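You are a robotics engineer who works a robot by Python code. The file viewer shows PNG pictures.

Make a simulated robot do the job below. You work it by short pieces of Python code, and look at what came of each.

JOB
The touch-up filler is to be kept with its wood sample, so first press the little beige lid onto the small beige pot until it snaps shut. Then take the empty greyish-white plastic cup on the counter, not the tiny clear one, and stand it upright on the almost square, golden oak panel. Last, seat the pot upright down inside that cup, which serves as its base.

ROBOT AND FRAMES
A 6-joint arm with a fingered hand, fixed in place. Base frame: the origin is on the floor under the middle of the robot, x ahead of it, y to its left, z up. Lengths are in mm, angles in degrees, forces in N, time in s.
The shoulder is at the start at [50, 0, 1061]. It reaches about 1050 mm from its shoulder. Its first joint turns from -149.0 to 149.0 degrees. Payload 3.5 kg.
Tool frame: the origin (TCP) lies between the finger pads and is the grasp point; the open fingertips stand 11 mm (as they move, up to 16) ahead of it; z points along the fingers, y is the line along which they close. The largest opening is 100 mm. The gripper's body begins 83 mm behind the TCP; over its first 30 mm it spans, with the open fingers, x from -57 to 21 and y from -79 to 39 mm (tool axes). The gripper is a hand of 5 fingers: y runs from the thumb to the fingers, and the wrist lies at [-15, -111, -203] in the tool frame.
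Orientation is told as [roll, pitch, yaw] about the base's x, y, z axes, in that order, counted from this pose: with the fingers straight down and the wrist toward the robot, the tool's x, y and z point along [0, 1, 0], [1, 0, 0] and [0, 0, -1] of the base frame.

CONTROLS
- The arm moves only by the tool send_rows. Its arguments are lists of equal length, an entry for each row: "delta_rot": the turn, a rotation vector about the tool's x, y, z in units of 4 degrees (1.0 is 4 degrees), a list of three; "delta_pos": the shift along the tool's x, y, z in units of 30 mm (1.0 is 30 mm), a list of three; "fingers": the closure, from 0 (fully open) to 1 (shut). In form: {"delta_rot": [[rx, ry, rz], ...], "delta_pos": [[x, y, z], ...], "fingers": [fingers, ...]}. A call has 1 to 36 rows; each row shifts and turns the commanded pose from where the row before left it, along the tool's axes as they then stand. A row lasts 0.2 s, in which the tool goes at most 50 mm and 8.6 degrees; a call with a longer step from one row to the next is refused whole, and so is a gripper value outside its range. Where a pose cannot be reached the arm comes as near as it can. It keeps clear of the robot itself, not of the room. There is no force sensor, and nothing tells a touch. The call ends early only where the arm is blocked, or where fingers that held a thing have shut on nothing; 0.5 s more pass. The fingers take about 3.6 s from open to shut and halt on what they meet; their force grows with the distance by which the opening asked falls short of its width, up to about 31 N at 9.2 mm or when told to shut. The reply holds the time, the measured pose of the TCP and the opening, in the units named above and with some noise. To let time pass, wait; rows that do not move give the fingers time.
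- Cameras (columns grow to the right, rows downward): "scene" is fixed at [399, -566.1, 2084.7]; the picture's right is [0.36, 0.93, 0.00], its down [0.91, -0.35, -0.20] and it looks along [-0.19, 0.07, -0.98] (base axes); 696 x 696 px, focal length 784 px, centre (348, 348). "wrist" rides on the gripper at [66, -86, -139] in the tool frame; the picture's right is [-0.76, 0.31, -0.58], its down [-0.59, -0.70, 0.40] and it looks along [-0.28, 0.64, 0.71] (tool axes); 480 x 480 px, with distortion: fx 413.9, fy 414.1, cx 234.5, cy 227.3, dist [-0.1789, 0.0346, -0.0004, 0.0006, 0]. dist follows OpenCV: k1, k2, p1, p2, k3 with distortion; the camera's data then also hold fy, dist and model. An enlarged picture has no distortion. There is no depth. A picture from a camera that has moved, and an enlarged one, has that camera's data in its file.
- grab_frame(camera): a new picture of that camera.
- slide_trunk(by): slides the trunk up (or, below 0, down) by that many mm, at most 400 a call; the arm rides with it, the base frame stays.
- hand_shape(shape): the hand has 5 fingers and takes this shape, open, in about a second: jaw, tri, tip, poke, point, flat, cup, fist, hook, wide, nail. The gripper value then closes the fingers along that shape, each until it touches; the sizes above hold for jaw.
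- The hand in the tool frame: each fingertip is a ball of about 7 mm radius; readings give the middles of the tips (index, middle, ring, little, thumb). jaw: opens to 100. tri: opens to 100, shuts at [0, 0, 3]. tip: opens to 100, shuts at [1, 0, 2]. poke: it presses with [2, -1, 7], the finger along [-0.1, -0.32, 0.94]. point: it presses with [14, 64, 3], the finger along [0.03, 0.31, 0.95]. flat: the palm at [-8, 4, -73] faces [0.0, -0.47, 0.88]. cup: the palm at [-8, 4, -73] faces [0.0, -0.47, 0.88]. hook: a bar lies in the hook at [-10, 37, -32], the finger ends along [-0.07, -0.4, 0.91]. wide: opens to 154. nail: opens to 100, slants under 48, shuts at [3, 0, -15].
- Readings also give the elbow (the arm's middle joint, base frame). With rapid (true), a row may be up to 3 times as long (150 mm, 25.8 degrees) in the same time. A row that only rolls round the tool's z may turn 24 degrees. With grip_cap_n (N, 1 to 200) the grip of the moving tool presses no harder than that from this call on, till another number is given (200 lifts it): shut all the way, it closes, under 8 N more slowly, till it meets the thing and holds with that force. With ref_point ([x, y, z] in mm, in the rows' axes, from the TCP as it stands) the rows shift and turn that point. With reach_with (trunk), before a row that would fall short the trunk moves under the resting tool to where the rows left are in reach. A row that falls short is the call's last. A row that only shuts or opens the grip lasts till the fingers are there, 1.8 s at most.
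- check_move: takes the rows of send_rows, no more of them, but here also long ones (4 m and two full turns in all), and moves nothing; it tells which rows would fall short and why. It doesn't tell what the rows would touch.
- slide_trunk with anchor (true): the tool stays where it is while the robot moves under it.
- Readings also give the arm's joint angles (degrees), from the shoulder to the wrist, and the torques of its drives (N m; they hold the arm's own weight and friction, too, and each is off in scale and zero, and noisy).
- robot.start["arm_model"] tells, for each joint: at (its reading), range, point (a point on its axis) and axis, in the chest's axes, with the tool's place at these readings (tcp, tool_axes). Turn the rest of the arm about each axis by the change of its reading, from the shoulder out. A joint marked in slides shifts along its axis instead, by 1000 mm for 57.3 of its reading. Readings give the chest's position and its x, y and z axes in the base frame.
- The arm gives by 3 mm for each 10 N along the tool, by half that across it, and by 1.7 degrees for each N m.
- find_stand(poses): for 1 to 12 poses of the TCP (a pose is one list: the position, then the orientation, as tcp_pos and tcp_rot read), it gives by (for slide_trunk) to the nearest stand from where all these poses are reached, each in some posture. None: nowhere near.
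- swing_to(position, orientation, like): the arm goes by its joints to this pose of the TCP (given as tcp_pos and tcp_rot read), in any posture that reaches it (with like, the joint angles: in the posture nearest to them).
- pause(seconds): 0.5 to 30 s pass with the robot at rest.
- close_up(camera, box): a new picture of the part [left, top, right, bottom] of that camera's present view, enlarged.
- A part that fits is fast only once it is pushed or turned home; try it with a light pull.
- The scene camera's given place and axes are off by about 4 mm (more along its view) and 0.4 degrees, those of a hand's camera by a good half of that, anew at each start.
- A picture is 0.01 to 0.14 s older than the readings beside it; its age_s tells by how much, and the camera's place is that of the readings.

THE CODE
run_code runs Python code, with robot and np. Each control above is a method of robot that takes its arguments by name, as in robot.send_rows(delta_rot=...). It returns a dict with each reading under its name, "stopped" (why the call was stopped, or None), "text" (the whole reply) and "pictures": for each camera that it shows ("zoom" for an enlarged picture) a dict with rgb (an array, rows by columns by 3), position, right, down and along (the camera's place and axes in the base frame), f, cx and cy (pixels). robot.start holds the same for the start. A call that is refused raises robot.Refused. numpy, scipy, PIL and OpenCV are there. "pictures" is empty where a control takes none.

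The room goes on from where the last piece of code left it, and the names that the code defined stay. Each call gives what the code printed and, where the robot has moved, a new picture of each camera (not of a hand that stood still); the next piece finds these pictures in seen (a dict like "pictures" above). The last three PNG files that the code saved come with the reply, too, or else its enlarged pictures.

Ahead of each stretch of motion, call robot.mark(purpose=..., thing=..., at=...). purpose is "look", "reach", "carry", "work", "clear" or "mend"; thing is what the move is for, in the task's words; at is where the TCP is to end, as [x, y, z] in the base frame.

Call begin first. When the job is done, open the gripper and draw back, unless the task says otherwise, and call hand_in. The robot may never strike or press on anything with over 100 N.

Request:
begin()

```text
The code runs in /workdir/runs/start0.
t: 0.0
tcp_pos: [741.1, -116.5, 1086.2]
tcp_rot: [0.0, 0.0, 0.0]
grip_width: 100.0
shape: jaw
fingertips: [[6.1, 55.0, -0.5], [-10.8, 57.3, 4.0], [-28.3, 56.9, -0.1], [-42.8, 53.1, -20.7], [-0.2, -57.8, 2.7]]
joint angles: [12.8, 110.9, 0.0, 9.0, 7.9, -74.7, -12.4]
joint torques: [-0.83, 18.17, -0.51, 10.24, 0.09, 0.92, -0.02]
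elbow: [540.6, -111.0, 1250.8]
trunk travel left (down, up): [-556.0, 154.0]
chest position: [0.2, -0.1, 1059.5]
chest axes: [[1.0, 0.0, 0.0005], [0.0, 1.0, -0.0004], [-0.0005, 0.0004, 1.0]]
at 0 s; pictures: scene, wrist
```

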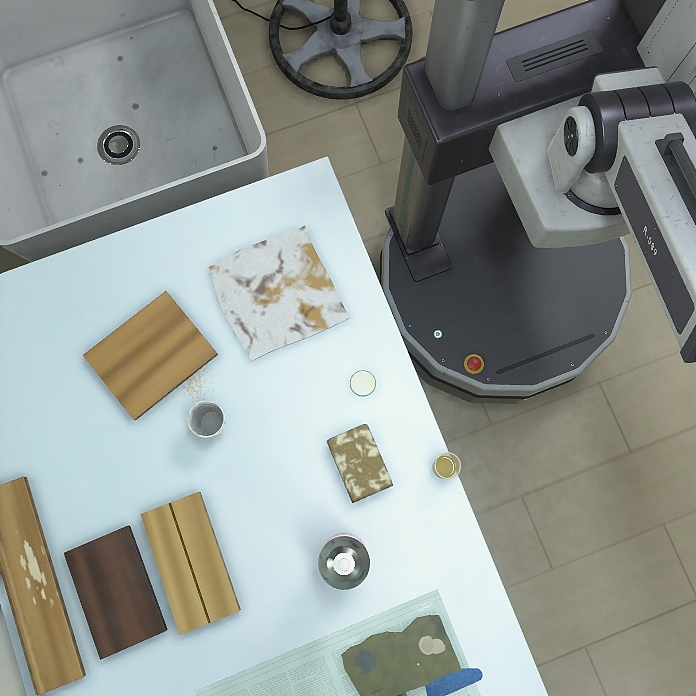

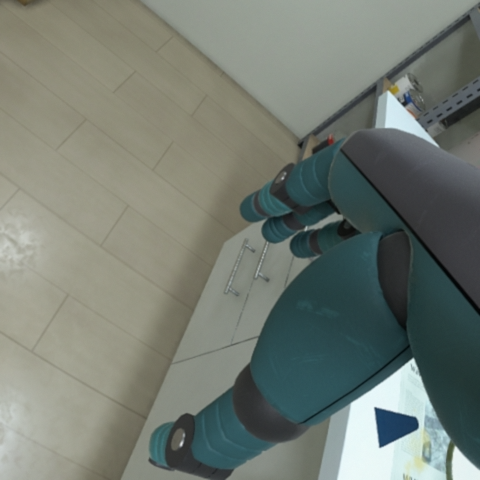

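```python
print(robot.start.keys())
print(robot.start['arm_model'])
for k,v in robot.start['pictures'].items():
    print(k,{a:b for a,b in v.items() if a!='rgb'})
from PIL import Image
def cu(cam,box,name):
    r=robot.close_up(camera=cam,box=box)
    p=r['pictures']['zoom']
    Image.fromarray(p['rgb']).save(name)
    print(name,p['rgb'].shape,{a:b for a,b in p.items() if a!='rgb'})
    return p
zA=cu('scene',[410,430,482,502],'a.png')
zB=cu('scene',[326,348,398,420],'b.png')
zC=cu('scene',[150,360,266,476],'c.png')
```

```text
dict_keys(['stopped', 'text', 't', 'tcp_pos', 'tcp_rot', 'grip_width', 'shape', 'fingertips', 'joint angles', 'joint torques', 'elbow', 'trunk travel left (down, up)', 'chest position', 'chest axes', 'pictures', 'arm_model'])
{'at': [12.8, 110.91, 0.0, 9.01, 7.94, -74.74, -12.38], 'range': [[-147.0, 147.0], [38.0, 138.0], [0.0, 0.0], [0.0, 19.0], [-164.0, 164.0], [-115.0, 115.0], [-172.0, 172.0]], 'point': [[50.5, -0.3, -129.7], [50.6, -0.4, 0.3], [378.6, -74.9, 128.6], [540.0, -111.6, 191.7], [540.0, -111.6, 191.7], [631.1, -132.3, 227.4], [670.2, -132.3, 175.4]], 'axis': [[-0.0005, 0.0004, -1.0], [-0.2215, -0.9752, -0.0002], [0.0, 0.0, 0.0], [0.9111, -0.207, 0.3564], [0.9111, -0.207, 0.3564], [-0.1714, -0.9767, -0.1293], [0.6014, 0.0002, -0.799]], 'slides': [False, False, False, True, False, False, False], 'tcp': [742.2, -117.2, 24.4], 'tool_axes': [[0.0001, 1.0, 0.0004], [1.0, -0.0001, -0.0006], [-0.0006, 0.0004, -1.0]]}
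scene {'position': array([ 399. , -566.1, 2084.7]), 'right': array([0.3563, 0.9344, 0.    ]), 'down': array([ 0.9146, -0.3487, -0.205 ]), 'along': array([-0.1915,  0.073 , -0.9788]), 'f': 784.0, 'cx': 348.0, 'cy': 348.0, 'age_s': 0.043}
wrist {'position': array([ 654.4,  -50.5, 1223.7]), 'right': array([ 0.3064, -0.7561,  0.5783]), 'down': array([-0.7026, -0.5896, -0.3985]), 'along': array([ 0.6422, -0.2842, -0.7118]), 'f': 413.9, 'cx': 234.5, 'cy': 227.3, 'fy': 414.1, 'dist': array([-0.1789,  0.0346, -0.0004,  0.0006,  0.    ]), 'model': 'radial', 'age_s': 0.021}
a.png (696, 696, 3) {'position': array([ 399. , -566.1, 2084.7]), 'right': array([0.3563, 0.9344, 0.    ]), 'down': array([ 0.9146, -0.3487, -0.205 ]), 'along': array([-0.1915,  0.073 , -0.9788]), 'f': 7578.5, 'cx': -599.3, 'cy': -792.7, 'age_s': 0.043}
b.png (696, 696, 3) {'position': array([ 399. , -566.1, 2084.7]), 'right': array([0.3563, 0.9344, 0.    ]), 'down': array([ 0.9146, -0.3487, -0.205 ]), 'along': array([-0.1915,  0.073 , -0.9788]), 'f': 7578.5, 'cx': 212.7, 'cy': 0.0, 'age_s': 0.043}
c.png (696, 696, 3) {'position': array([ 399. , -566.1, 2084.7]), 'right': array([0.3563, 0.9344, 0.    ]), 'down': array([ 0.9146, -0.3487, -0.205 ]), 'along': array([-0.1915,  0.073 , -0.9788]), 'f': 4703.9, 'cx': 1188.0, 'cy': -72.0, 'age_s': 0.043}
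at 0 s; pictures: a.png, b.png, c.png
```

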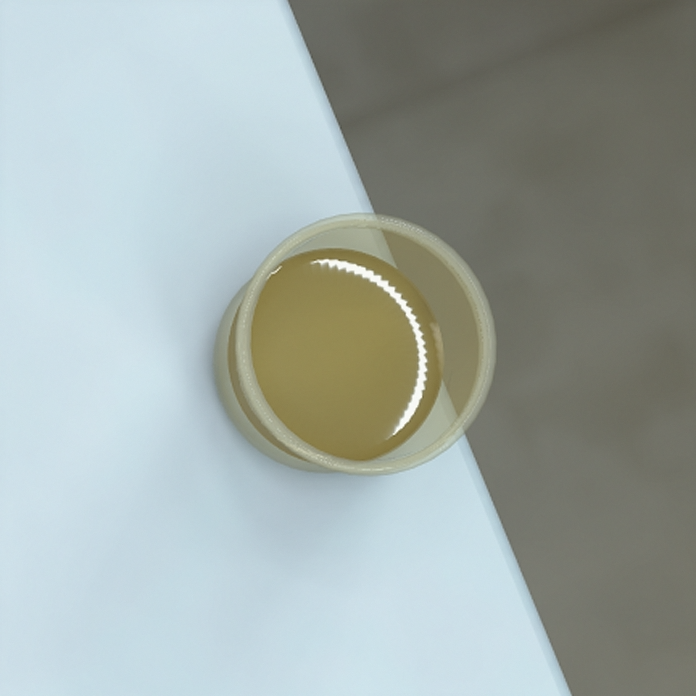

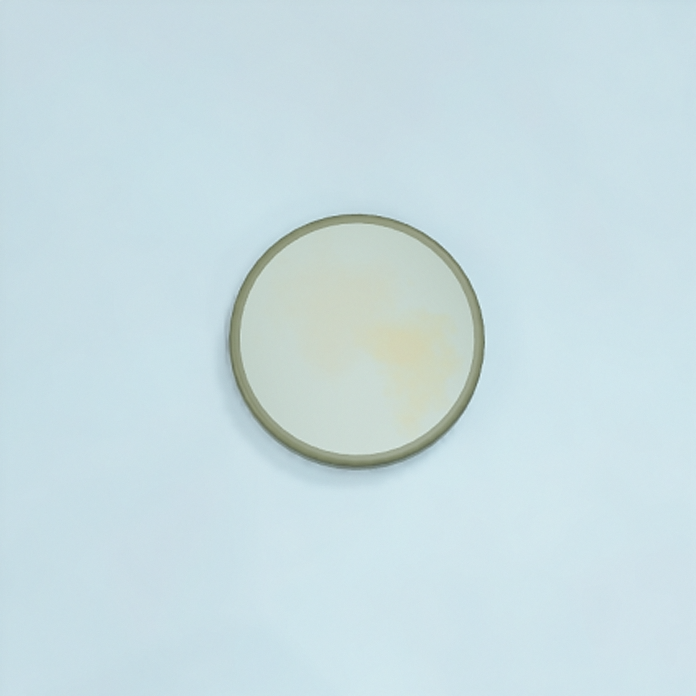

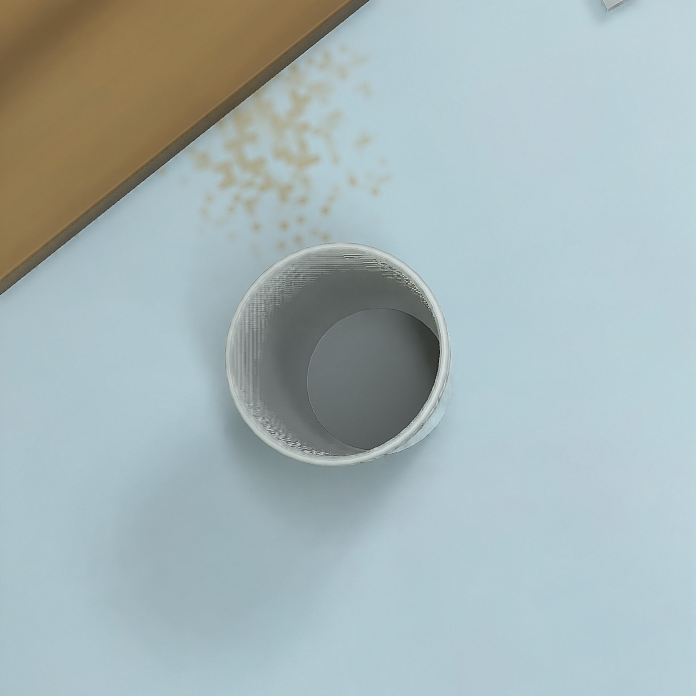

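```python
zD=cu('scene',[286,503,402,619],'a.png')
zE=cu('scene',[330,560,500,696],'b.png')
zF=cu('scene',[60,200,380,520],'c.png')
```

```text
a.png (696, 696, 3) {'position': array([ 399. , -566.1, 2084.7]), 'right': array([0.3563, 0.9344, 0.    ]), 'down': array([ 0.9146, -0.3487, -0.205 ]), 'along': array([-0.1915,  0.073 , -0.9788]), 'f': 4703.9, 'cx': 372.0, 'cy': -930.0, 'age_s': 0.043}
b.png (696, 696, 3) {'position': array([ 399. , -566.1, 2084.7]), 'right': array([0.3563, 0.9344, 0.    ]), 'down': array([ 0.9146, -0.3487, -0.205 ]), 'along': array([-0.1915,  0.073 , -0.9788]), 'f': 3209.7, 'cx': 73.7, 'cy': -728.8, 'age_s': 0.043}
c.png (696, 696, 3) {'position': array([ 399. , -566.1, 2084.7]), 'right': array([0.3563, 0.9344, 0.    ]), 'down': array([ 0.9146, -0.3487, -0.205 ]), 'along': array([-0.1915,  0.073 , -0.9788]), 'f': 1705.2, 'cx': 626.4, 'cy': 321.9, 'age_s': 0.043}
at 0 s; pictures: a.png, b.png, c.png
```

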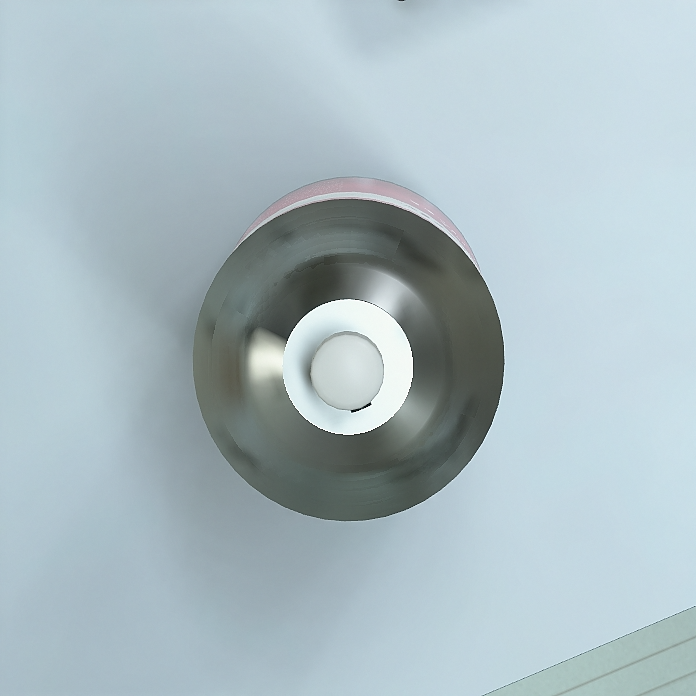

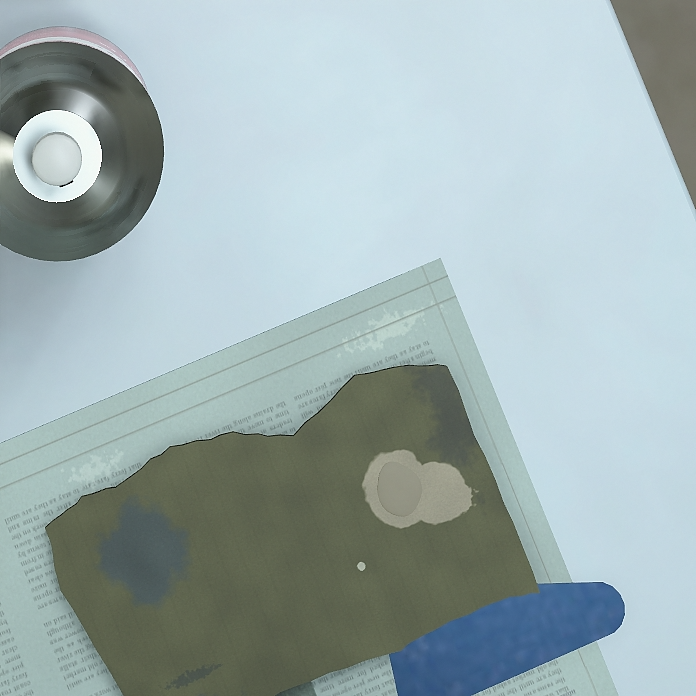

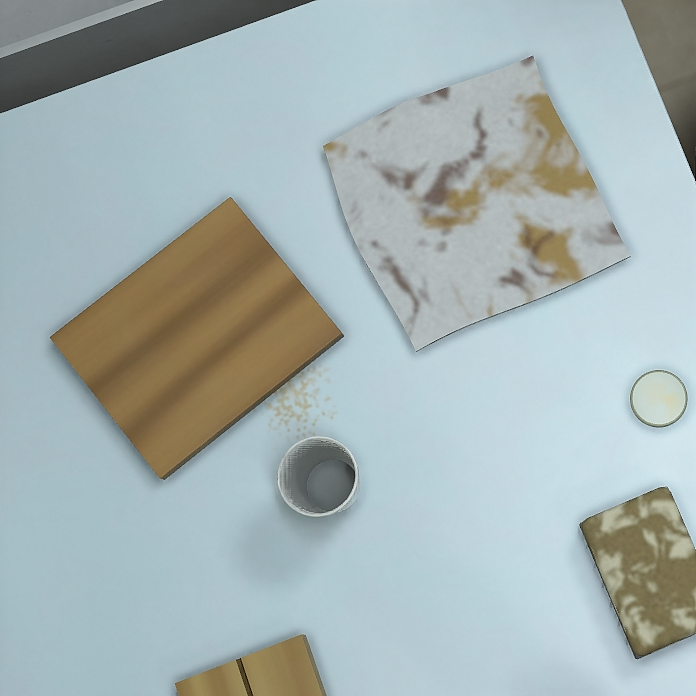

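```python
zG=cu('scene',[300,400,420,520],'a.png')
zH=cu('wrist',[300,300,480,480],'b.png')
zI=cu('wrist',[300,40,480,220],'c.png')
```

```text
a.png (696, 696, 3) {'position': array([ 399. , -566.1, 2084.7]), 'right': array([0.3563, 0.9344, 0.    ]), 'down': array([ 0.9146, -0.3487, -0.205 ]), 'along': array([-0.1915,  0.073 , -0.9788]), 'f': 4547.1, 'cx': 278.4, 'cy': -301.6, 'age_s': 0.043}
b.png (480, 480, 3) {'position': array([ 654.4,  -50.5, 1223.7]), 'right': array([ 0.3064, -0.7561,  0.5783]), 'down': array([-0.7026, -0.5896, -0.3985]), 'along': array([ 0.6422, -0.2842, -0.7118]), 'f': 898.2, 'cx': -142.2, 'cy': -159.5, 'age_s': 0.021}
c.png (480, 480, 3) {'position': array([ 654.4,  -50.5, 1223.7]), 'right': array([ 0.3064, -0.7561,  0.5783]), 'down': array([-0.7026, -0.5896, -0.3985]), 'along': array([ 0.6422, -0.2842, -0.7118]), 'f': 951.4, 'cx': -151.2, 'cy': 488.9, 'age_s': 0.021}
at 0 s; pictures: a.png, b.png, c.png
```

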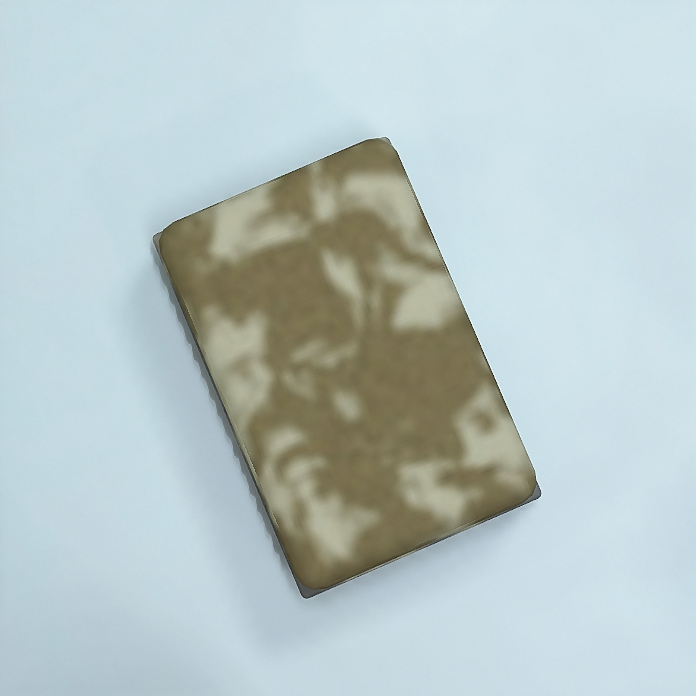

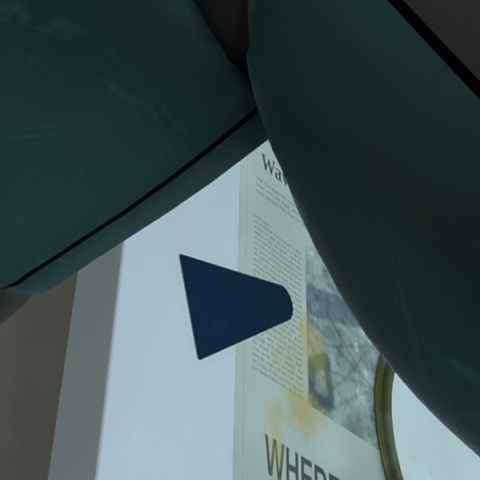

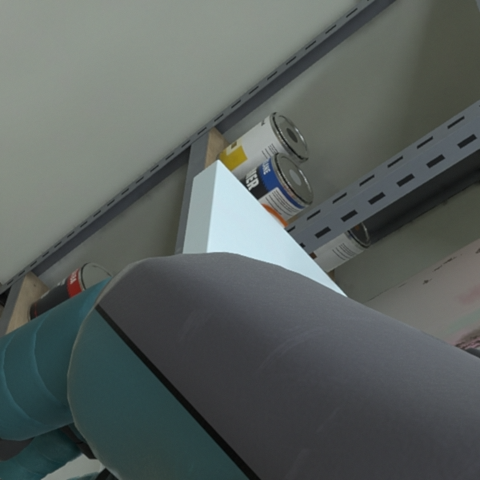

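```python
import cv2
from scipy.spatial.transform import Rotation as Rot
np.set_printoptions(precision=2,suppress=True,linewidth=160)
def ray(p,u,v):
    if 'dist' in p and p['dist'] is not None:
        K=np.array([[p['f'],0,p['cx']],[0,p['fy'],p['cy']],[0,0,1]])
        x,y=cv2.undistortPointsIter(np.array([[[u,v]]],float),K,np.array(p['dist']),None,None,(3,50,1e-9))[0,0]
    else:
        x=(u-p['cx'])/p['f'];y=(v-p['cy'])/p['f']
    d=np.array(p['right'])*x+np.array(p['down'])*y+np.array(p['along'])
    return d/np.linalg.norm(d)
def onz(p,u,v,z):
    d=ray(p,u,v);o=np.array(p['position']);return o+d*(z-o[2])/d[2]
def proj(p,X):
    X=np.atleast_2d(X)-np.array(p['position'])
    z=X@np.array(p['along']);x=X@np.array(p['right'])/z;y=X@np.array(p['down'])/z
    if 'dist' in p and p['dist'] is not None:
        k1,k2,p1,p2,k3=p['dist'];r2=x*x+y*y;s=1+k1*r2+k2*r2*r2+k3*r2**3
        x,y=x*s+2*p1*x*y+p2*(r2+2*x*x),y*s+p1*(r2+2*y*y)+2*p2*x*y
        return np.c_[p['f']*x+p['cx'],p['fy']*y+p['cy']]
    return np.c_[p['f']*x+p['cx'],p['f']*y+p['cy']]
S0=robot.start['pictures']['scene']
n1=np.cross(ray(S0,328,157),ray(S0,549,695))
for p,(u,v) in [(zH,(123,243)),(zH,(95,478)),(zI,(218,160)),(zI,(206,250))]:
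    d=ray(p,u,v);o=p['position'];t=n1@(S0['position']-o)/(n1@d);print(o+t*d)
for z in (850,880,900):
    print(z,onz(S0,328,157,z),onz(S0,549,695,z),'lid',onz(zB,357,340,z+6),'pot',onz(zA,366,344,z+40),'cup',onz(zC,376,380,z),'panel',onz(S0,150,355,z+15))
```

```text
[ 838.89 -391.22  905.95]
[ 739.25 -391.62  905.42]
[1561.07 -388.05  907.97]
[1405.79 -388.53  906.12]
850 [-163.82 -387.83  850.  ] [ 750.7  -383.44  850.  ] lid [ 220.31 -472.64  856.  ] pot [ 388.43 -400.76  890.  ] cup [ 194.82 -716.72  850.  ] panel [  59.05 -772.69  865.  ]
880 [-150.15 -392.16  880.  ] [ 742.15 -387.88  880.  ] lid [ 224.67 -474.93  886.  ] pot [ 388.69 -404.91  920.  ] cup [ 199.78 -713.06  880.  ] panel [  67.41 -767.61  895.  ]
900 [-141.03 -395.05  900.  ] [ 736.46 -390.84  900.  ] lid [ 227.58 -476.45  906.  ] pot [ 388.87 -407.68  940.  ] cup [ 203.09 -710.62  900.  ] panel [  72.99 -764.22  915.  ]
at 0 s; pictures: none, as the robot has not moved
```

```python
from scipy.interpolate import CubicSpline, PchipInterpolator
from scipy.spatial.transform import Slerp
R0=np.array([[0,1,0],[1,0,0],[0,0,-1.]]).T
def Rm(rpy): return Rot.from_euler('xyz',rpy,degrees=True).as_matrix()@R0
def rpy(R): return Rot.from_matrix(R@R0.T).as_euler('xyz',degrees=True)
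st={'p':np.array(robot.start['tcp_pos'],float),'R':Rm(robot.start['tcp_rot']),'f':0.0,'r':robot.start}
log=[]
def plan(wps,n=None,v=30.,ease=True):
    # wps: list of (pos, R or None, fingers or None); smooth path from the commanded pose
    P=[st['p']];Rs=[st['R']];F=[st['f']]
    for w in wps:
        P.append(np.array(w[0],float));Rs.append(Rs[-1] if w[1] is None else w[1]);F.append(F[-1] if w[2] is None else w[2])
    P=np.array(P);rr=Rot.from_matrix(np.array(Rs))
    seg=[max(np.linalg.norm(P[i+1]-P[i]),np.degrees((rr[i].inv()*rr[i+1]).magnitude())*4,1e-3) for i in range(len(P)-1)]
    s=np.r_[0,np.cumsum(seg)]
    if n is None: n=int(min(36,max(2,np.ceil(s[-1]/v*1.25))))
    t=np.arange(1,n+1)/n
    if ease: t=0.35*t+0.65*(3*t**2-2*t**3)
    q=np.clip(t*s[-1],0,s[-1])
    pp=PchipInterpolator(s,P)(q);RR=Slerp(s,rr)(q).as_matrix();ff=np.interp(q,s,F)
    return pp,RR,ff
def rows(pp,RR,ff):
    p,R=st['p'],st['R'];dp=[];dr=[]
    for a,b in zip(pp,RR):
        dp.append((R.T@(a-p)/30).tolist());dr.append((np.degrees(Rot.from_matrix(R.T@b).as_rotvec())/4).tolist());p,R=a,b
    return dict(delta_pos=dp,delta_rot=dr,fingers=[float(x) for x in ff])
def show(r):
    print('t',r['t'],'stopped',r['stopped'],'tcp',r['tcp_pos'],r['tcp_rot'],'w',r['grip_width'],'| cmd',st['p'],rpy(st['R']),st['f'])
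    print(' tips',r['fingertips']);print(' q',r['joint angles'],'tau',r['joint torques'],'chest',r['chest position'])
def run(pl,**kw):
    r=robot.send_rows(**rows(*pl),**kw)
    st.update(p=pl[0][-1].copy(),R=pl[1][-1].copy(),f=float(pl[2][-1]),r=r);log.append(r);show(r)
    if r['stopped']: print(r['text'])
    return r
def chk(pl): print(robot.check_move(**rows(*pl))['text'])
pl=plan([([520,-310,1085],None,None),([325,-430,1040],None,None)],v=36)
print(pl[0]);chk(pl)
chk(plan([([520,-310,1085],None,None),([325,-430,1040],None,None),([228,-477,975],None,None),([228,-477,920],None,None)],v=36))
```

```text
[[ 732.28 -125.67 1086.2 ]
 [ 719.75 -138.44 1086.19]
 [ 703.87 -154.26 1086.16]
 [ 684.97 -172.53 1086.12]
 [ 663.41 -192.69 1086.04]
 [ 639.56 -214.18 1085.94]
 [ 613.81 -236.45 1085.79]
 [ 586.57 -259.   1085.6 ]
 [ 558.27 -281.36 1085.37]
 [ 529.4  -303.14 1085.1 ]
 [ 500.38 -323.97 1084.08]
 [ 471.59 -343.65 1080.48]
 [ 443.57 -361.89 1074.92]
 [ 416.91 -378.46 1068.22]
 [ 392.2  -393.14 1061.14]
 [ 370.04 -405.78 1054.33]
 [ 351.06 -416.23 1048.31]
 [ 335.85 -424.34 1043.45]
 [ 325.   -430.   1040.  ]]
would fall short: row 18, 19 (row 18: the arm would meet the robot's body; short by 13.0 mm and 0.0 degrees; no clear posture reaches the last pose from here; it does with the tool turned by [0.0, -15.0, 0.0] degrees about the base axes; with reach_with the robot looks for a place from which the rows are in reach)
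fingertips at the last pose, as now bent (base frame): [[380.0, -424.0, 1039.0], [382.0, -441.0, 1035.0], [382.0, -458.0, 1039.0], [378.0, -473.0, 1060.0], [267.0, -430.0, 1036.0]]
would fall short: row 17, 18, 19, 20, 21 (row 17: the arm would meet the robot's body; short by 18.0 mm and 0.0 degrees; the last pose is in reach with the trunk moved by 50.0 mm; with reach_with the robot looks for a place from which the rows are in reach)
fingertips at the last pose, as now bent (base frame): [[284.0, -471.0, 919.0], [286.0, -488.0, 915.0], [286.0, -505.0, 919.0], [282.0, -520.0, 940.0], [171.0, -477.0, 916.0]]
at 0 s; pictures: scene, wrist
```

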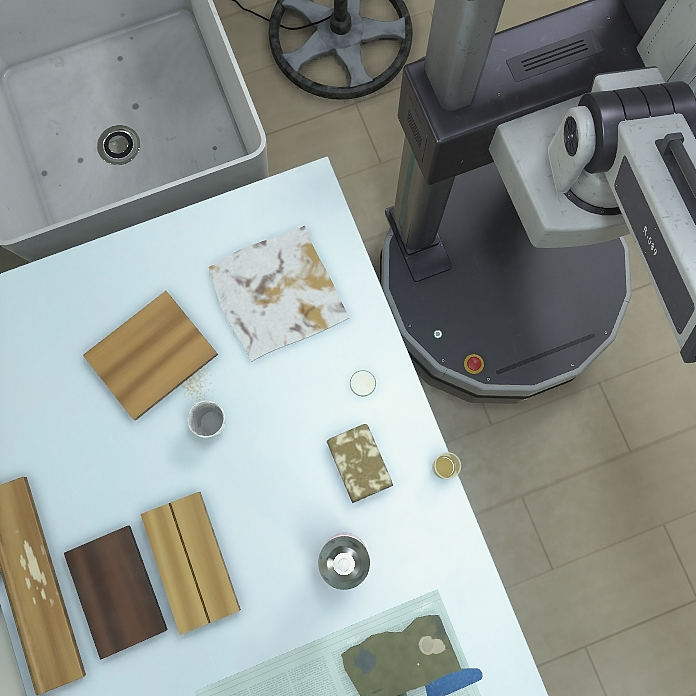

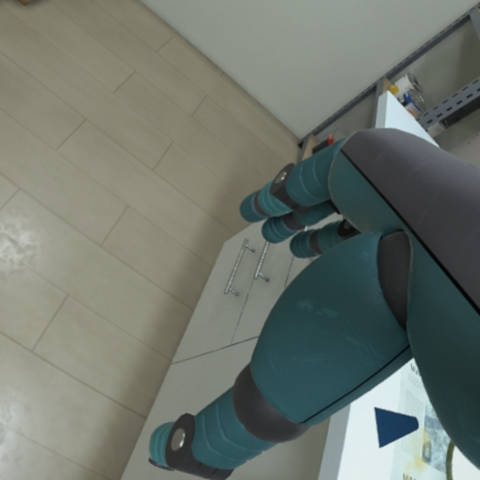

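```python
for yaw in (20,30,40):
    R=Rm([0,0,yaw]);print('YAW',yaw)
    chk(plan([([530,-300,1085],Rm([0,0,yaw*.6]),None),([335,-435,1040],R,None),([228,-477,975],None,None),([228,-477,918],None,None)],v=36))
    chk(plan([([530,-300,1085],Rm([0,0,yaw*.6]),None),([335,-435,1040],R,None),([228,-477,975],None,None),([228,-477,918],None,None),([240,-470,980],None,None),([389,-408,990],None,None),([389,-408,945],None,None)],v=36))
```

```text
YAW 20
would fall short: row 13, 14, 15, 16, 17, 18, 19, 20, 21 (row 13: the arm would meet the robot's body; short by 11.0 mm and 0.0 degrees; the last pose is in reach with the trunk moved by 50.0 mm; with reach_with the robot looks for a place from which the rows are in reach)
fingertips at the last pose, as now bent (base frame): [[278.0, -453.0, 917.0], [286.0, -468.0, 913.0], [292.0, -484.0, 917.0], [293.0, -500.0, 938.0], [174.0, -497.0, 914.0]]
would fall short: row 15, 16, 17, 18, 19, 20, 21, 22 (row 15: the arm would meet the robot's body; short by 37.0 mm and 1.0 degrees; the last pose is in reach with the trunk moved by 100.0 mm; with reach_with the robot looks for a place from which the rows are in reach)
fingertips at the last pose, as now bent (base frame): [[439.0, -384.0, 944.0], [447.0, -399.0, 940.0], [453.0, -415.0, 944.0], [454.0, -430.0, 965.0], [335.0, -428.0, 941.0]]
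YAW 30
would fall short: row 12, 13, 14, 15, 16, 17, 18, 19, 20, 21 (row 12: the arm would meet the robot's body; short by 20.0 mm and 1.0 degrees; the last pose is in reach with the trunk moved by 50.0 mm; with reach_with the robot looks for a place from which the rows are in reach)
fingertips at the last pose, as now bent (base frame): [[273.0, -445.0, 917.0], [283.0, -458.0, 913.0], [292.0, -473.0, 917.0], [296.0, -488.0, 938.0], [178.0, -506.0, 914.0]]
would fall short: row 13, 14, 15, 16, 17, 18, 19, 20, 21, 22 (row 13: the arm would meet the robot's body; short by 10.0 mm and 1.0 degrees; the last pose is in reach with the trunk moved by 100.0 mm; with reach_with the robot looks for a place from which the rows are in reach)
fingertips at the last pose, as now bent (base frame): [[434.0, -375.0, 944.0], [444.0, -389.0, 940.0], [453.0, -404.0, 944.0], [457.0, -419.0, 965.0], [339.0, -437.0, 941.0]]
YAW 40
would fall short: row 11, 12, 13, 14, 15, 16, 17, 18, 19, 20, 21 (row 11: the arm would meet the robot's body; short by 20.0 mm and 2.0 degrees; the last pose is in reach with the trunk moved by 50.0 mm; with reach_with the robot looks for a place from which the rows are in reach)
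fingertips at the last pose, as now bent (base frame): [[267.0, -437.0, 917.0], [279.0, -449.0, 913.0], [290.0, -462.0, 917.0], [297.0, -476.0, 938.0], [184.0, -514.0, 914.0]]
would fall short: row 12, 13, 14, 15, 16, 17, 18, 19, 20, 21, 22 (row 12: the arm would meet the robot's body; short by 13.0 mm and 1.0 degrees; the last pose is in reach with the trunk moved by 100.0 mm; with reach_with the robot looks for a place from which the rows are in reach)
fingertips at the last pose, as now bent (base frame): [[428.0, -368.0, 944.0], [440.0, -380.0, 940.0], [451.0, -393.0, 944.0], [458.0, -407.0, 965.0], [345.0, -445.0, 941.0]]
at 0 s; pictures: scene, wrist
```

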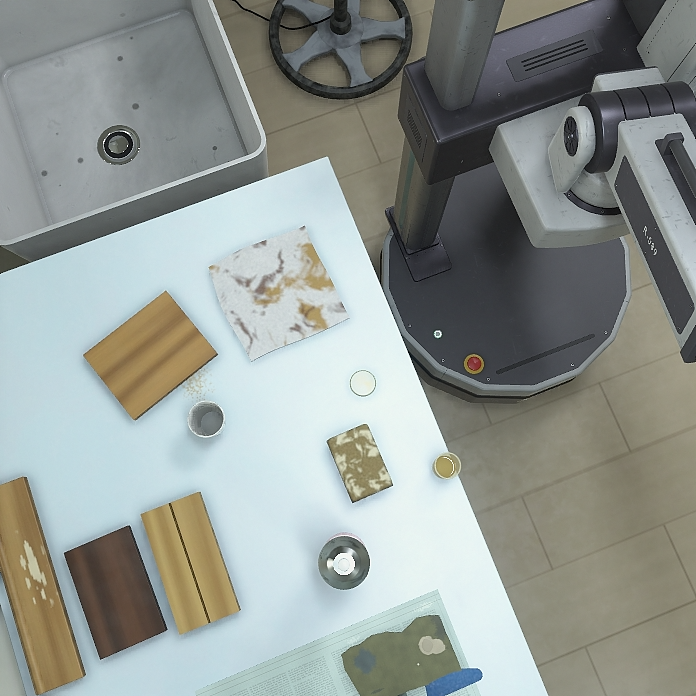

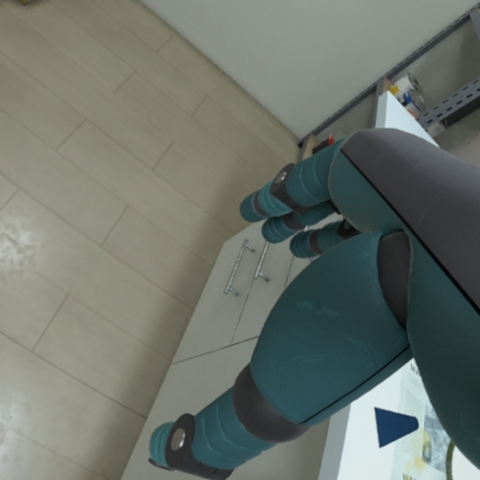

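```python
from scipy.optimize import least_squares
AM=robot.start['arm_model']
def fk(q,chest=1059.5):
    p=np.array(AM['tcp'],float);R=np.array(AM['tool_axes']).T
    for i in range(6,-1,-1):
        d=q[i]-AM['at'][i];a=np.array(AM['axis'][i]);c=np.array(AM['point'][i])
        if not a.any(): continue
        if AM['slides'][i]: p=p+a*d*1000/57.3
        else:
            M=Rot.from_rotvec(a*np.radians(d)).as_matrix();p=c+M@(p-c);R=M@R
    return p+[0,0,chest],R
def ik(p,R,chest=1059.5,q0=None):
    q0=np.array(q0 if q0 is not None else [60,100,0,3,60,-80,-60],float)
    idx=[0,1,3,4,5,6]
    def f(x):
        q=np.zeros(7);q[idx]=x;a,b=fk(q,chest);return np.r_[a-p,Rot.from_matrix(b.T@R).as_rotvec()*300]
    s=least_squares(f,q0[idx]);q=np.zeros(7);q[idx]=s.x;return q
print(ik([336,-424,1043],Rm([0,0,0])));print(ik([470,-345,1080],Rm([0,0,30])));print(ik([228,-477,920],Rm([0,0,0])));print(ik([228,-477,920],Rm([0,0,40])),ik([228,-477,920],Rm([0,0,40]),1110))
for yaw in (-30,-15,0,15,30):
    poses=[[*p,0,0,yaw] for p in ([335,-435,1040],[228,-477,975],[228,-477,916],[389,-408,1000],[389,-408,940],[310,-445,990])]
    r=robot.find_stand(poses=poses);print(yaw,r['text'])
    for ch in (1160,1210):
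        print('   ',ch,ik([228,-477,918],Rm([0,0,yaw]),ch),ik([389,-408,950],Rm([0,0,yaw]),ch))
```

```text
[ 68.35 111.55   0.     1.57  34.18 -94.94 -60.2 ]
[  51.34  112.89    0.      5.41   37.67 -103.09  -69.27]
[ 82.33  97.28   0.     1.16  36.66 -91.2  -79.52]
[  79.68   96.36    0.      5.3    34.53 -112.58 -110.71] [  79.68   91.3     0.      5.11   33.47 -108.39 -113.73]
-30 by: -200.0
    1160 [ 80.37  84.91   0.    -2.17  31.37 -63.02 -59.4 ] [ 57.27  89.06   0.    -2.63  19.27 -56.73 -33.22]
    1210 [ 80.37  78.55   0.    -1.76  33.31 -57.64 -63.31] [ 57.27  82.5    0.    -2.42  20.93 -50.57 -36.02]
-15 by: None
    1160 [ 81.86  85.21   0.    -0.64  35.53 -72.37 -74.03] [ 60.    89.1    0.    -1.47  28.28 -63.98 -51.87]
    1210 [ 81.85  79.19   0.    -0.25  36.83 -67.51 -77.81] [ 60.    82.83   0.    -1.27  29.95 -58.5  -55.35]
0 by: None
    1160 [ 82.32  85.49   0.     1.02  37.09 -81.75 -86.6 ] [ 61.74  89.15   0.     0.    33.74 -72.7  -67.27]
    1210 [ 82.32  79.81   0.     1.39  37.73 -77.24 -90.1 ] [ 61.73  83.21   0.     0.19  34.95 -67.79 -70.83]
15 by: None
    1160 [ 81.91  85.74   0.     2.68  36.73 -90.7  -98.09] [ 62.48  89.2    0.     1.64  36.43 -81.82 -80.44]
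    1210 [  81.9    80.37    0.      3.03   36.81  -86.4  -101.3 ] [ 62.48  83.59   0.     1.82  37.05 -77.33 -83.85]
30 by: None
    1160 [  80.76   85.95    0.      4.24   34.76  -98.97 -109.22] [ 62.34  89.25   0.     3.32  36.99 -90.77 -92.34]
    1210 [  80.76   80.83    0.      4.57   34.42  -94.75 -112.14] [ 62.33  83.94   0.     3.49  37.07 -86.53 -95.53]
at 0 s; pictures: scene, wrist
```

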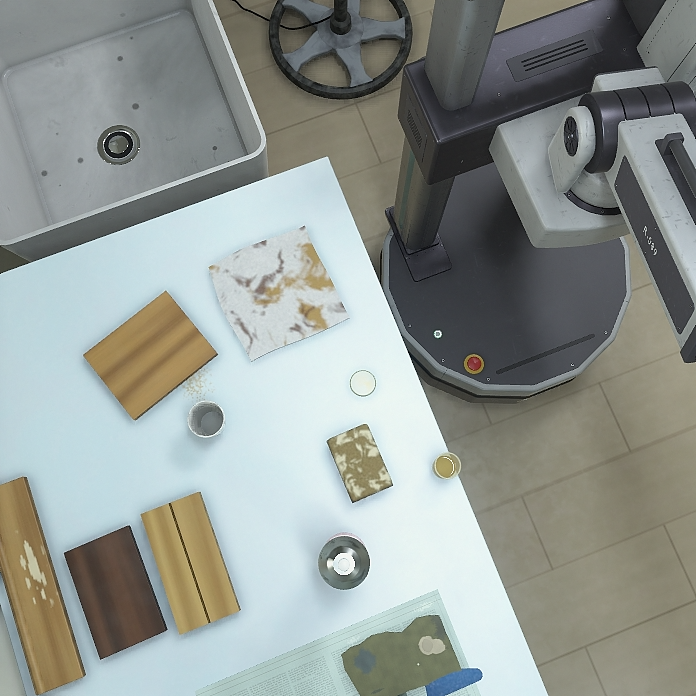

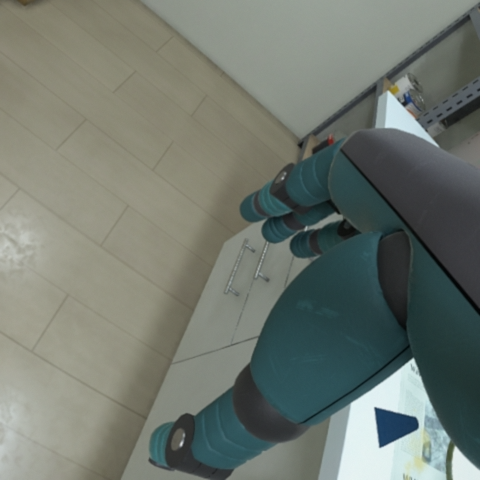

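```python
keys={'lid':[228,-477,916],'lidH':[228,-477,965],'mid':[310,-445,975],'potH':[389,-408,980],'pot':[389,-408,942],'cup':[204,-710,945],'panel':[74,-763,960],'panelH':[74,-763,1030]}
for yaw in (-120,-90,-60,-45,-30,-15,-5,0,5,10,15,20,30,45,60,90,180,-150):
    out=[]
    for k,p in keys.items():
        r=robot.find_stand(poses=[[*p,0,0,yaw]]);out.append(f"{k}:{r.get('by')}")
    r=robot.find_stand(poses=[[*p,0,0,yaw] for p in list(keys.values())[:5]])
    print(yaw,*out,'ALL5',r.get('by'))
```

```text
-120 lid:-200.0 lidH:-200.0 mid:-100.0 potH:0.0 pot:0.0 cup:0.0 panel:100.0 panelH:100.0 ALL5 -200.0
-90 lid:-300.0 lidH:-200.0 mid:-200.0 potH:-100.0 pot:-200.0 cup:0.0 panel:100.0 panelH:100.0 ALL5 -300.0
-60 lid:-300.0 lidH:-200.0 mid:-200.0 potH:-200.0 pot:-200.0 cup:0.0 panel:100.0 panelH:100.0 ALL5 -300.0
-45 lid:-200.0 lidH:-200.0 mid:-200.0 potH:-200.0 pot:-200.0 cup:0.0 panel:100.0 panelH:100.0 ALL5 -200.0
-30 lid:-200.0 lidH:-100.0 mid:-100.0 potH:-100.0 pot:-200.0 cup:0.0 panel:100.0 panelH:100.0 ALL5 -200.0
-15 lid:-100.0 lidH:-400.0 mid:-100.0 potH:-100.0 pot:-100.0 cup:0.0 panel:100.0 panelH:None ALL5 None
-5 lid:100.0 lidH:100.0 mid:0.0 potH:0.0 pot:-100.0 cup:100.0 panel:100.0 panelH:None ALL5 None
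0 lid:100.0 lidH:100.0 mid:100.0 potH:0.0 pot:0.0 cup:100.0 panel:None panelH:None ALL5 None
5 lid:100.0 lidH:100.0 mid:100.0 potH:0.0 pot:0.0 cup:100.0 panel:None panelH:None ALL5 100.0
10 lid:100.0 lidH:100.0 mid:100.0 potH:100.0 pot:0.0 cup:100.0 panel:None panelH:None ALL5 100.0
15 lid:100.0 lidH:100.0 mid:100.0 potH:100.0 pot:100.0 cup:100.0 panel:None panelH:None ALL5 100.0
20 lid:100.0 lidH:100.0 mid:100.0 potH:100.0 pot:100.0 cup:100.0 panel:None panelH:None ALL5 100.0
30 lid:100.0 lidH:100.0 mid:None potH:None pot:100.0 cup:None panel:None panelH:None ALL5 None
45 lid:0.0 lidH:100.0 mid:100.0 potH:None pot:100.0 cup:None panel:None panelH:None ALL5 None
60 lid:100.0 lidH:None mid:100.0 potH:100.0 pot:100.0 cup:None panel:None panelH:None ALL5 None
90 lid:None lidH:None mid:None potH:None pot:None cup:None panel:None panelH:None ALL5 None
180 lid:0.0 lidH:100.0 mid:100.0 potH:None pot:100.0 cup:0.0 panel:100.0 panelH:100.0 ALL5 None
-150 lid:0.0 lidH:0.0 mid:0.0 potH:0.0 pot:0.0 cup:0.0 panel:100.0 panelH:100.0 ALL5 0.0
at 0 s; pictures: scene, wrist
```

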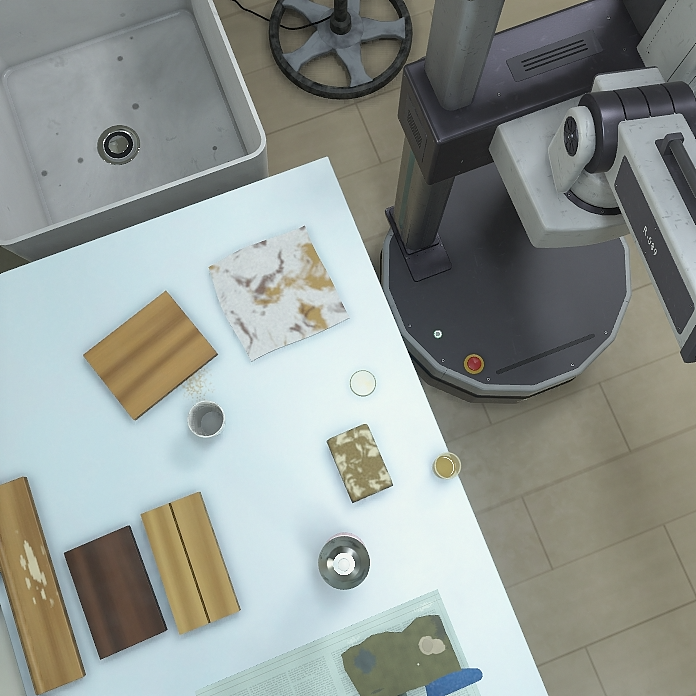

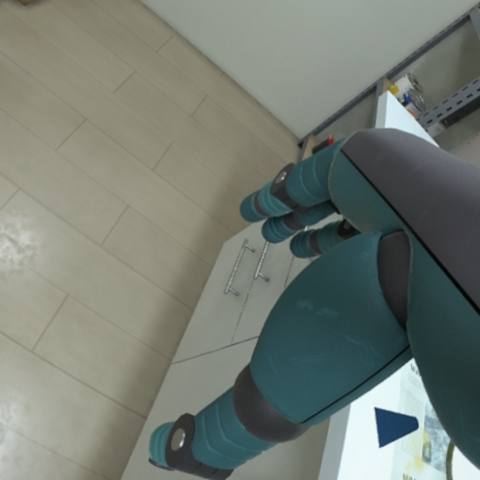

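```python
Y=-155
w1=[([620,-290,1075],Rm([0,0,-75]),None),([440,-395,1010],Rm([0,0,Y]),None)]
pl=plan(w1,v=30);print(len(pl[0]));chk(pl)
q=None
for a,b in zip(pl[0],pl[1]):
    q=ik(a,b,q0=q if q is not None else AM['at']);print(a,rpy(b)[2].round(),q)
chk(plan(w1+[([300,-450,1005],None,None),([228,-477,960],None,None),([228,-477,916],None,None)],v=36))
def wcam(p,R):
    W=robot.start['pictures']['wrist'];Rs=Rm(robot.start['tcp_rot']);ps=np.array(robot.start['tcp_pos'])
    c=dict(W);M=R@Rs.T
    c['position']=np.array(p)+M@(W['position']-ps)
    for k in('right','down','along'):c[k]=M@W[k]
    return c
print(proj(wcam([440,-395,1010],Rm([0,0,Y])),[[389,-408,945],[389,-408,905],[228,-477,910],[204,-710,940],[74,-763,920]]))
```

```text
26
would fall short: row 23, 24, 25 (row 23: joint 5 at its end (1 is at the shoulder); short by 3.0 mm and 2.0 degrees; the last pose is in reach with the trunk moved by 100.0 mm; with reach_with the robot looks for a place from which the rows are in reach)
fingertips at the last pose, as now bent (base frame): [[393.0, -424.0, 1009.0], [384.0, -409.0, 1005.0], [377.0, -394.0, 1009.0], [374.0, -379.0, 1030.0], [493.0, -371.0, 1006.0]]
[ 737.77 -123.53 1086.18] -3.0 [ 13.04 111.25   0.     8.81   6.52 -74.77 -10.16]
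[ 733.27 -132.76 1086.11] -6.0 [ 13.4  111.38   0.     8.58   4.68 -74.63  -7.28]
[ 727.6  -143.93 1085.95] -10.0 [ 13.83 111.52   0.     8.33   2.39 -74.56  -3.73]
[ 720.8  -156.75 1085.65] -15.0 [ 14.31 111.67   0.     8.05  -0.3  -74.63   0.44]
[ 712.87 -170.91 1085.2 ] -20.0 [ 14.82 111.8    0.     7.78  -3.35 -74.91   5.15]
[ 703.86 -186.1  1084.55] -26.0 [ 15.36 111.91   0.     7.51  -6.69 -75.45  10.33]
[ 693.79 -201.99 1083.7 ] -33.0 [ 15.91 111.98   0.     7.28 -10.25 -76.33  15.89]
[ 682.72 -218.26 1082.63] -39.0 [ 16.48 112.     0.     7.08 -13.92 -77.57  21.73]
[ 670.72 -234.57 1081.34] -47.0 [ 17.07 111.97   0.     6.93 -17.61 -79.2   27.77]
[ 657.87 -250.6  1079.85] -54.0 [ 17.68 111.88   0.     6.84 -21.21 -81.24  33.89]
[ 644.26 -266.06 1078.16] -62.0 [ 18.32 111.73   0.     6.79 -24.63 -83.65  40.03]
[ 630.03 -280.65 1076.33] -70.0 [ 18.99 111.54   0.     6.8  -27.79 -86.42  46.09]
[ 615.28 -294.18 1074.31] -78.0 [ 19.71 111.3    0.     6.85 -30.62 -89.46  52.04]
[ 599.95 -307.13 1071.38] -85.0 [ 20.56 110.95   0.     6.93 -33.05 -92.64  57.8 ]
[ 584.14 -319.54 1067.41] -93.0 [ 21.55 110.49   0.     7.01 -35.05 -95.84  63.36]
[ 568.03 -331.25 1062.56] -101.0 [ 22.68 109.95   0.     7.09 -36.63 -99.    68.71]
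[ 551.83 -342.14 1057.04] -108.0 [  23.91  109.35    0.      7.17  -37.78 -102.08   73.84]
[ 535.74 -352.1  1051.05] -116.0 [  25.24  108.71    0.      7.24  -38.55 -105.01   78.74]
[ 520.   -361.04 1044.81] -122.0 [  26.61  108.06    0.      7.3   -38.96 -107.76   83.4 ]
[ 504.84 -368.92 1038.53] -129.0 [  28.01  107.41    0.      7.34  -39.07 -110.28   87.78]
[ 490.52 -375.74 1032.4 ] -135.0 [  29.39  106.8     0.      7.37  -38.92 -112.56   91.85]
[ 477.27 -381.51 1026.61] -140.0 [  30.7   106.22    0.      7.38  -38.59 -114.58   95.58]
[ 465.35 -386.26 1021.33] -145.0 [  31.92  105.71    0.      7.37  -38.14 -116.31   98.92]
[ 455.01 -390.05 1016.72] -149.0 [  33.01  105.27    0.      7.36  -37.63 -117.74  101.81]
[ 446.48 -392.94 1012.9 ] -152.0 [  33.92  104.9     0.      7.34  -37.13 -118.88  104.18]
[ 440. -395. 1010.] -155.0 [  34.62  104.63    0.      7.32  -36.71 -119.72  105.99]
would fall short: row 20, 21, 22, 23 (row 20: joint 5 at its end (1 is at the shoulder); short by 12.0 mm and 5.0 degrees; another posture of the arm reaches the last pose; with reach_with the robot looks for a place from which the rows are in reach)
fingertips at the last pose, as now bent (base frame): [[181.0, -506.0, 915.0], [172.0, -492.0, 911.0], [165.0, -476.0, 915.0], [163.0, -461.0, 936.0], [281.0, -453.0, 912.0]]
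[[206.3  272.89]
 [175.72 291.22]
 [255.57 146.11]
 [160.4  -52.75]
 [203.72 -58.68]]
at 0 s; pictures: scene, wrist
```

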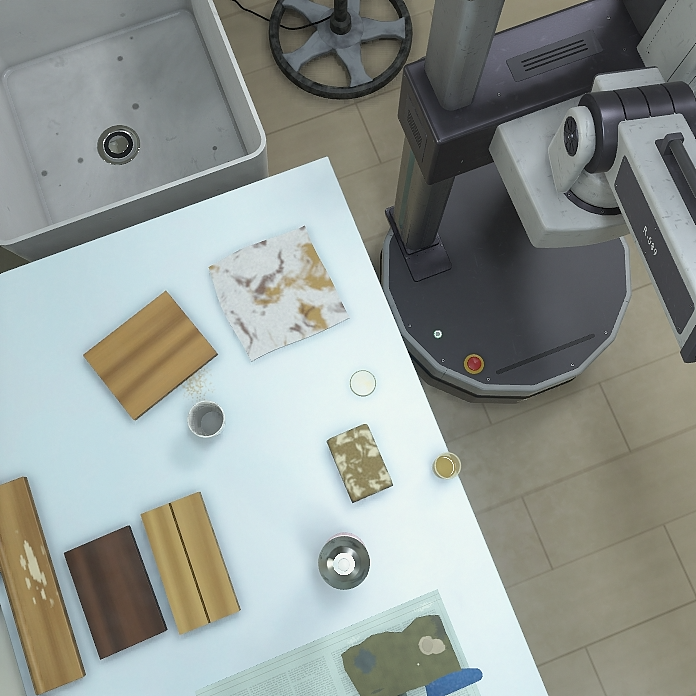

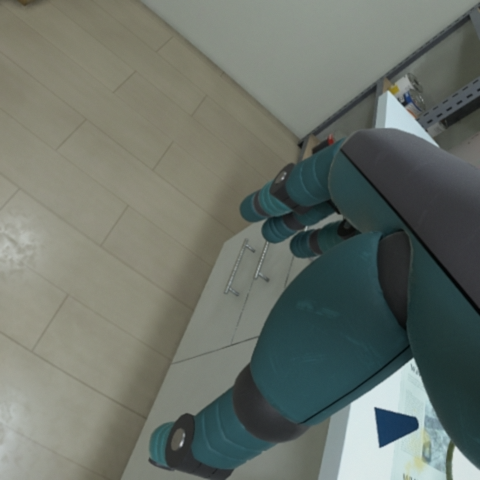

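```python
poses=[[440,-395,1010,0,0,-150],[300,-450,1000,0,0,-158],[228,-477,960,0,0,-158],[228,-477,914,0,0,-158],[389,-408,985,0,0,-158],[389,-408,935,0,0,-158],[204,-710,940,0,0,-100],[74,-763,955,0,0,-80],[74,-763,1040,0,0,-80],[270,-560,1040,0,0,-130]]
print(robot.find_stand(poses=poses)['text'])
for p in poses: print(p,ik(p[:3],Rm(p[3:]),1160,q0=[50,95,0,3,-35,-100,80]))
for z in (1085,1125): print(onz(zD,348,365,z))
```

```text
by: 100.0
[440, -395, 1010, 0, 0, -150] [  34.28   95.23    0.      5.8   -35.09 -109.41  107.94]
[300, -450, 1000, 0, 0, -158] [  48.64   94.67    0.      2.68  -36.05 -105.28  102.89]
[228, -477, 960, 0, 0, -158] [ 56.86  90.33   0.     1.31 -36.48 -96.92  98.76]
[228, -477, 914, 0, 0, -158] [ 56.85  85.1    0.     1.42 -36.22 -92.71 101.87]
[389, -408, 985, 0, 0, -158] [  38.92   92.85    0.      4.65  -33.88 -109.36  112.3 ]
[389, -408, 935, 0, 0, -158] [  38.92   87.75    0.      4.63  -33.   -105.09  115.24]
[204, -710, 940, 0, 0, -100] [ 75.19  88.42   0.     7.93 -17.85 -55.35  30.65]
[74, -763, 955, 0, 0, -80] [ 90.93  89.81   0.    10.08   8.19 -53.57 -13.63]
[74, -763, 1040, 0, 0, -80] [ 90.94  97.2    0.    10.37   7.54 -60.89 -12.44]
[270, -560, 1040, 0, 0, -130] [ 58.99  98.69   0.     3.93 -34.78 -85.8   69.6 ]
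[ 455.47 -592.91 1085.  ]
[ 453.21 -591.84 1125.  ]
at 0 s; pictures: scene, wrist
```

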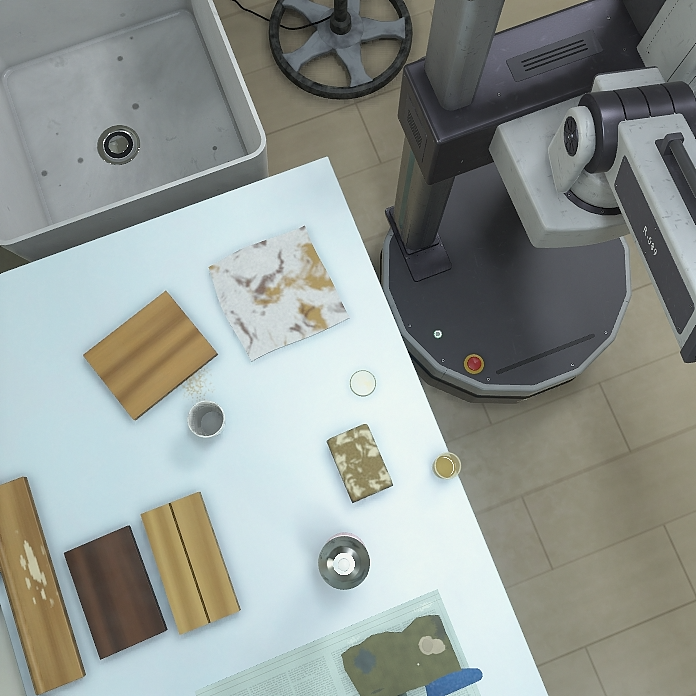

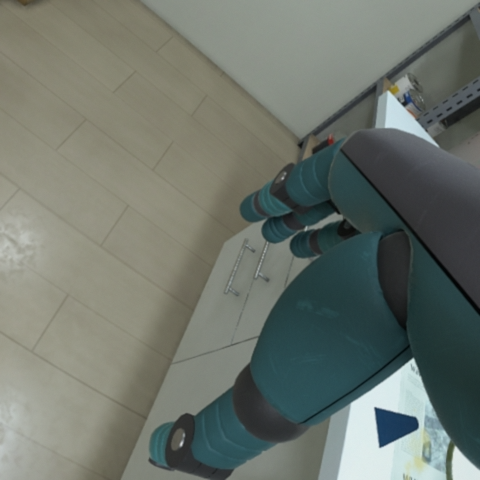

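```python
robot.mark(purpose='reach',thing='little beige lid',at=[228,-477,916])
r=robot.slide_trunk(by=100);st['p']=np.array(r['tcp_pos'],float);show(r)
pl=plan([([620,-290,1120],Rm([0,0,-75]),None),([435,-398,1010],Rm([0,0,-150]),None)],v=30)
c=robot.check_move(**rows(*pl));print(c['text'])
if 'fall short:' not in c['text']: r=run(pl)
```

```text
t 1.7 stopped None tcp [741.0, -117.0, 1185.6] [0.0, -0.1, 0.0] w 100.0 | cmd [ 741.  -117.  1185.6] [0. 0. 0.] 0.0
 tips [[6.1, 55.0, -0.5], [-10.8, 57.3, 4.0], [-28.3, 56.9, -0.1], [-42.8, 53.1, -20.7], [-0.2, -57.8, 2.7]]
 q [12.8, 111.0, 0.0, 9.0, 7.9, -74.8, -12.3] tau [-0.64, 18.25, -0.39, 10.63, 0.07, 0.83, -0.03] chest [-0.5, 0.7, 1159.5]
every row is in reach
fingertips at the last pose, as now bent (base frame): [[391.0, -430.0, 1009.0], [381.0, -417.0, 1005.0], [372.0, -402.0, 1009.0], [368.0, -387.0, 1030.0], [486.0, -369.0, 1006.0]]
t 7.5 stopped None tcp [435.4, -397.3, 1011.6] [-0.1, 0.1, -150.0] w 100.0 | cmd [ 435. -398. 1010.] [   0.    0. -150.] 0.0
 tips [[6.1, 55.0, -0.5], [-10.8, 57.3, 4.0], [-28.3, 56.9, -0.1], [-42.8, 53.1, -20.7], [-0.2, -57.8, 2.7]]
 q [34.7, 95.3, 0.0, 5.7, -35.2, -109.2, 107.5] tau [-0.82, 16.31, -0.47, 2.57, -0.92, -0.21, -0.07] chest [-0.9, 0.2, 1159.5]
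at 8 s; pictures: scene, wrist
```

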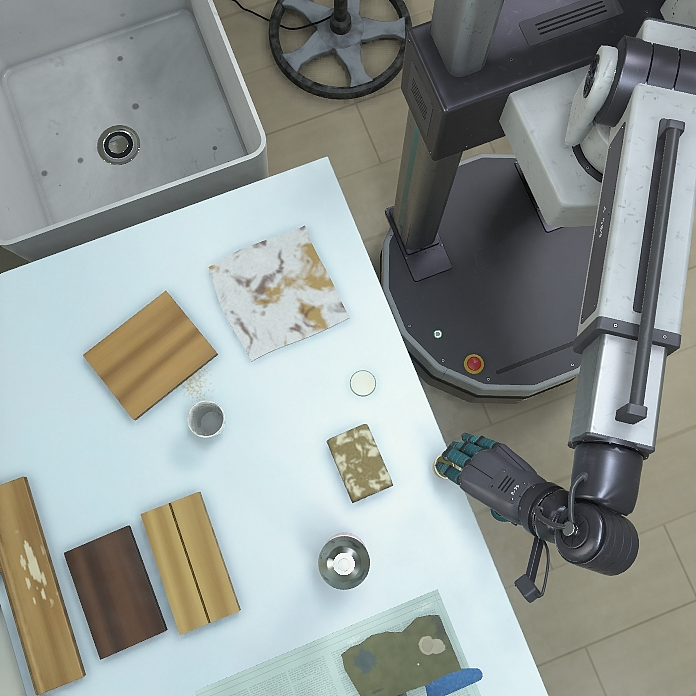

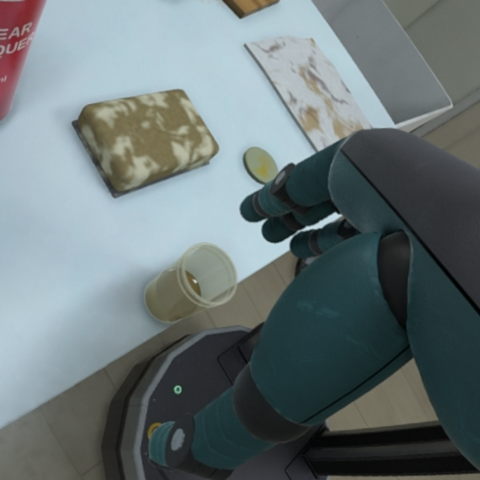

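```python
W1=seen['wrist'];S1=seen['scene']
p1=cu('wrist',[130,222,250,342],'a.png')
l1=cu('wrist',[225,130,295,200],'b.png')
s1=cu('scene',[410,410,530,530],'c.png')
```

```text
a.png (480, 480, 3) {'position': array([ 543.4, -410.3, 1148.2]), 'right': array([-0.65,  0.5 ,  0.58]), 'down': array([ 0.31,  0.86, -0.4 ]), 'along': array([-0.7 , -0.08, -0.71]), 'f': 1613.6, 'cx': 418.5, 'cy': 20.7, 'age_s': 0.048}
b.png (480, 480, 3) {'position': array([ 543.4, -410.3, 1148.2]), 'right': array([-0.65,  0.5 ,  0.58]), 'down': array([ 0.31,  0.86, -0.4 ]), 'along': array([-0.7 , -0.08, -0.71]), 'f': 2790.8, 'cx': 65.5, 'cy': 664.3, 'age_s': 0.048}
c.png (696, 696, 3) {'position': array([ 399. , -566.1, 2084.7]), 'right': array([0.36, 0.93, 0.  ]), 'down': array([ 0.91, -0.35, -0.2 ]), 'along': array([-0.19,  0.07, -0.98]), 'f': 4547.1, 'cx': -359.6, 'cy': -359.6, 'age_s': 0.036}
at 8 s; pictures: a.png, b.png, c.png
```

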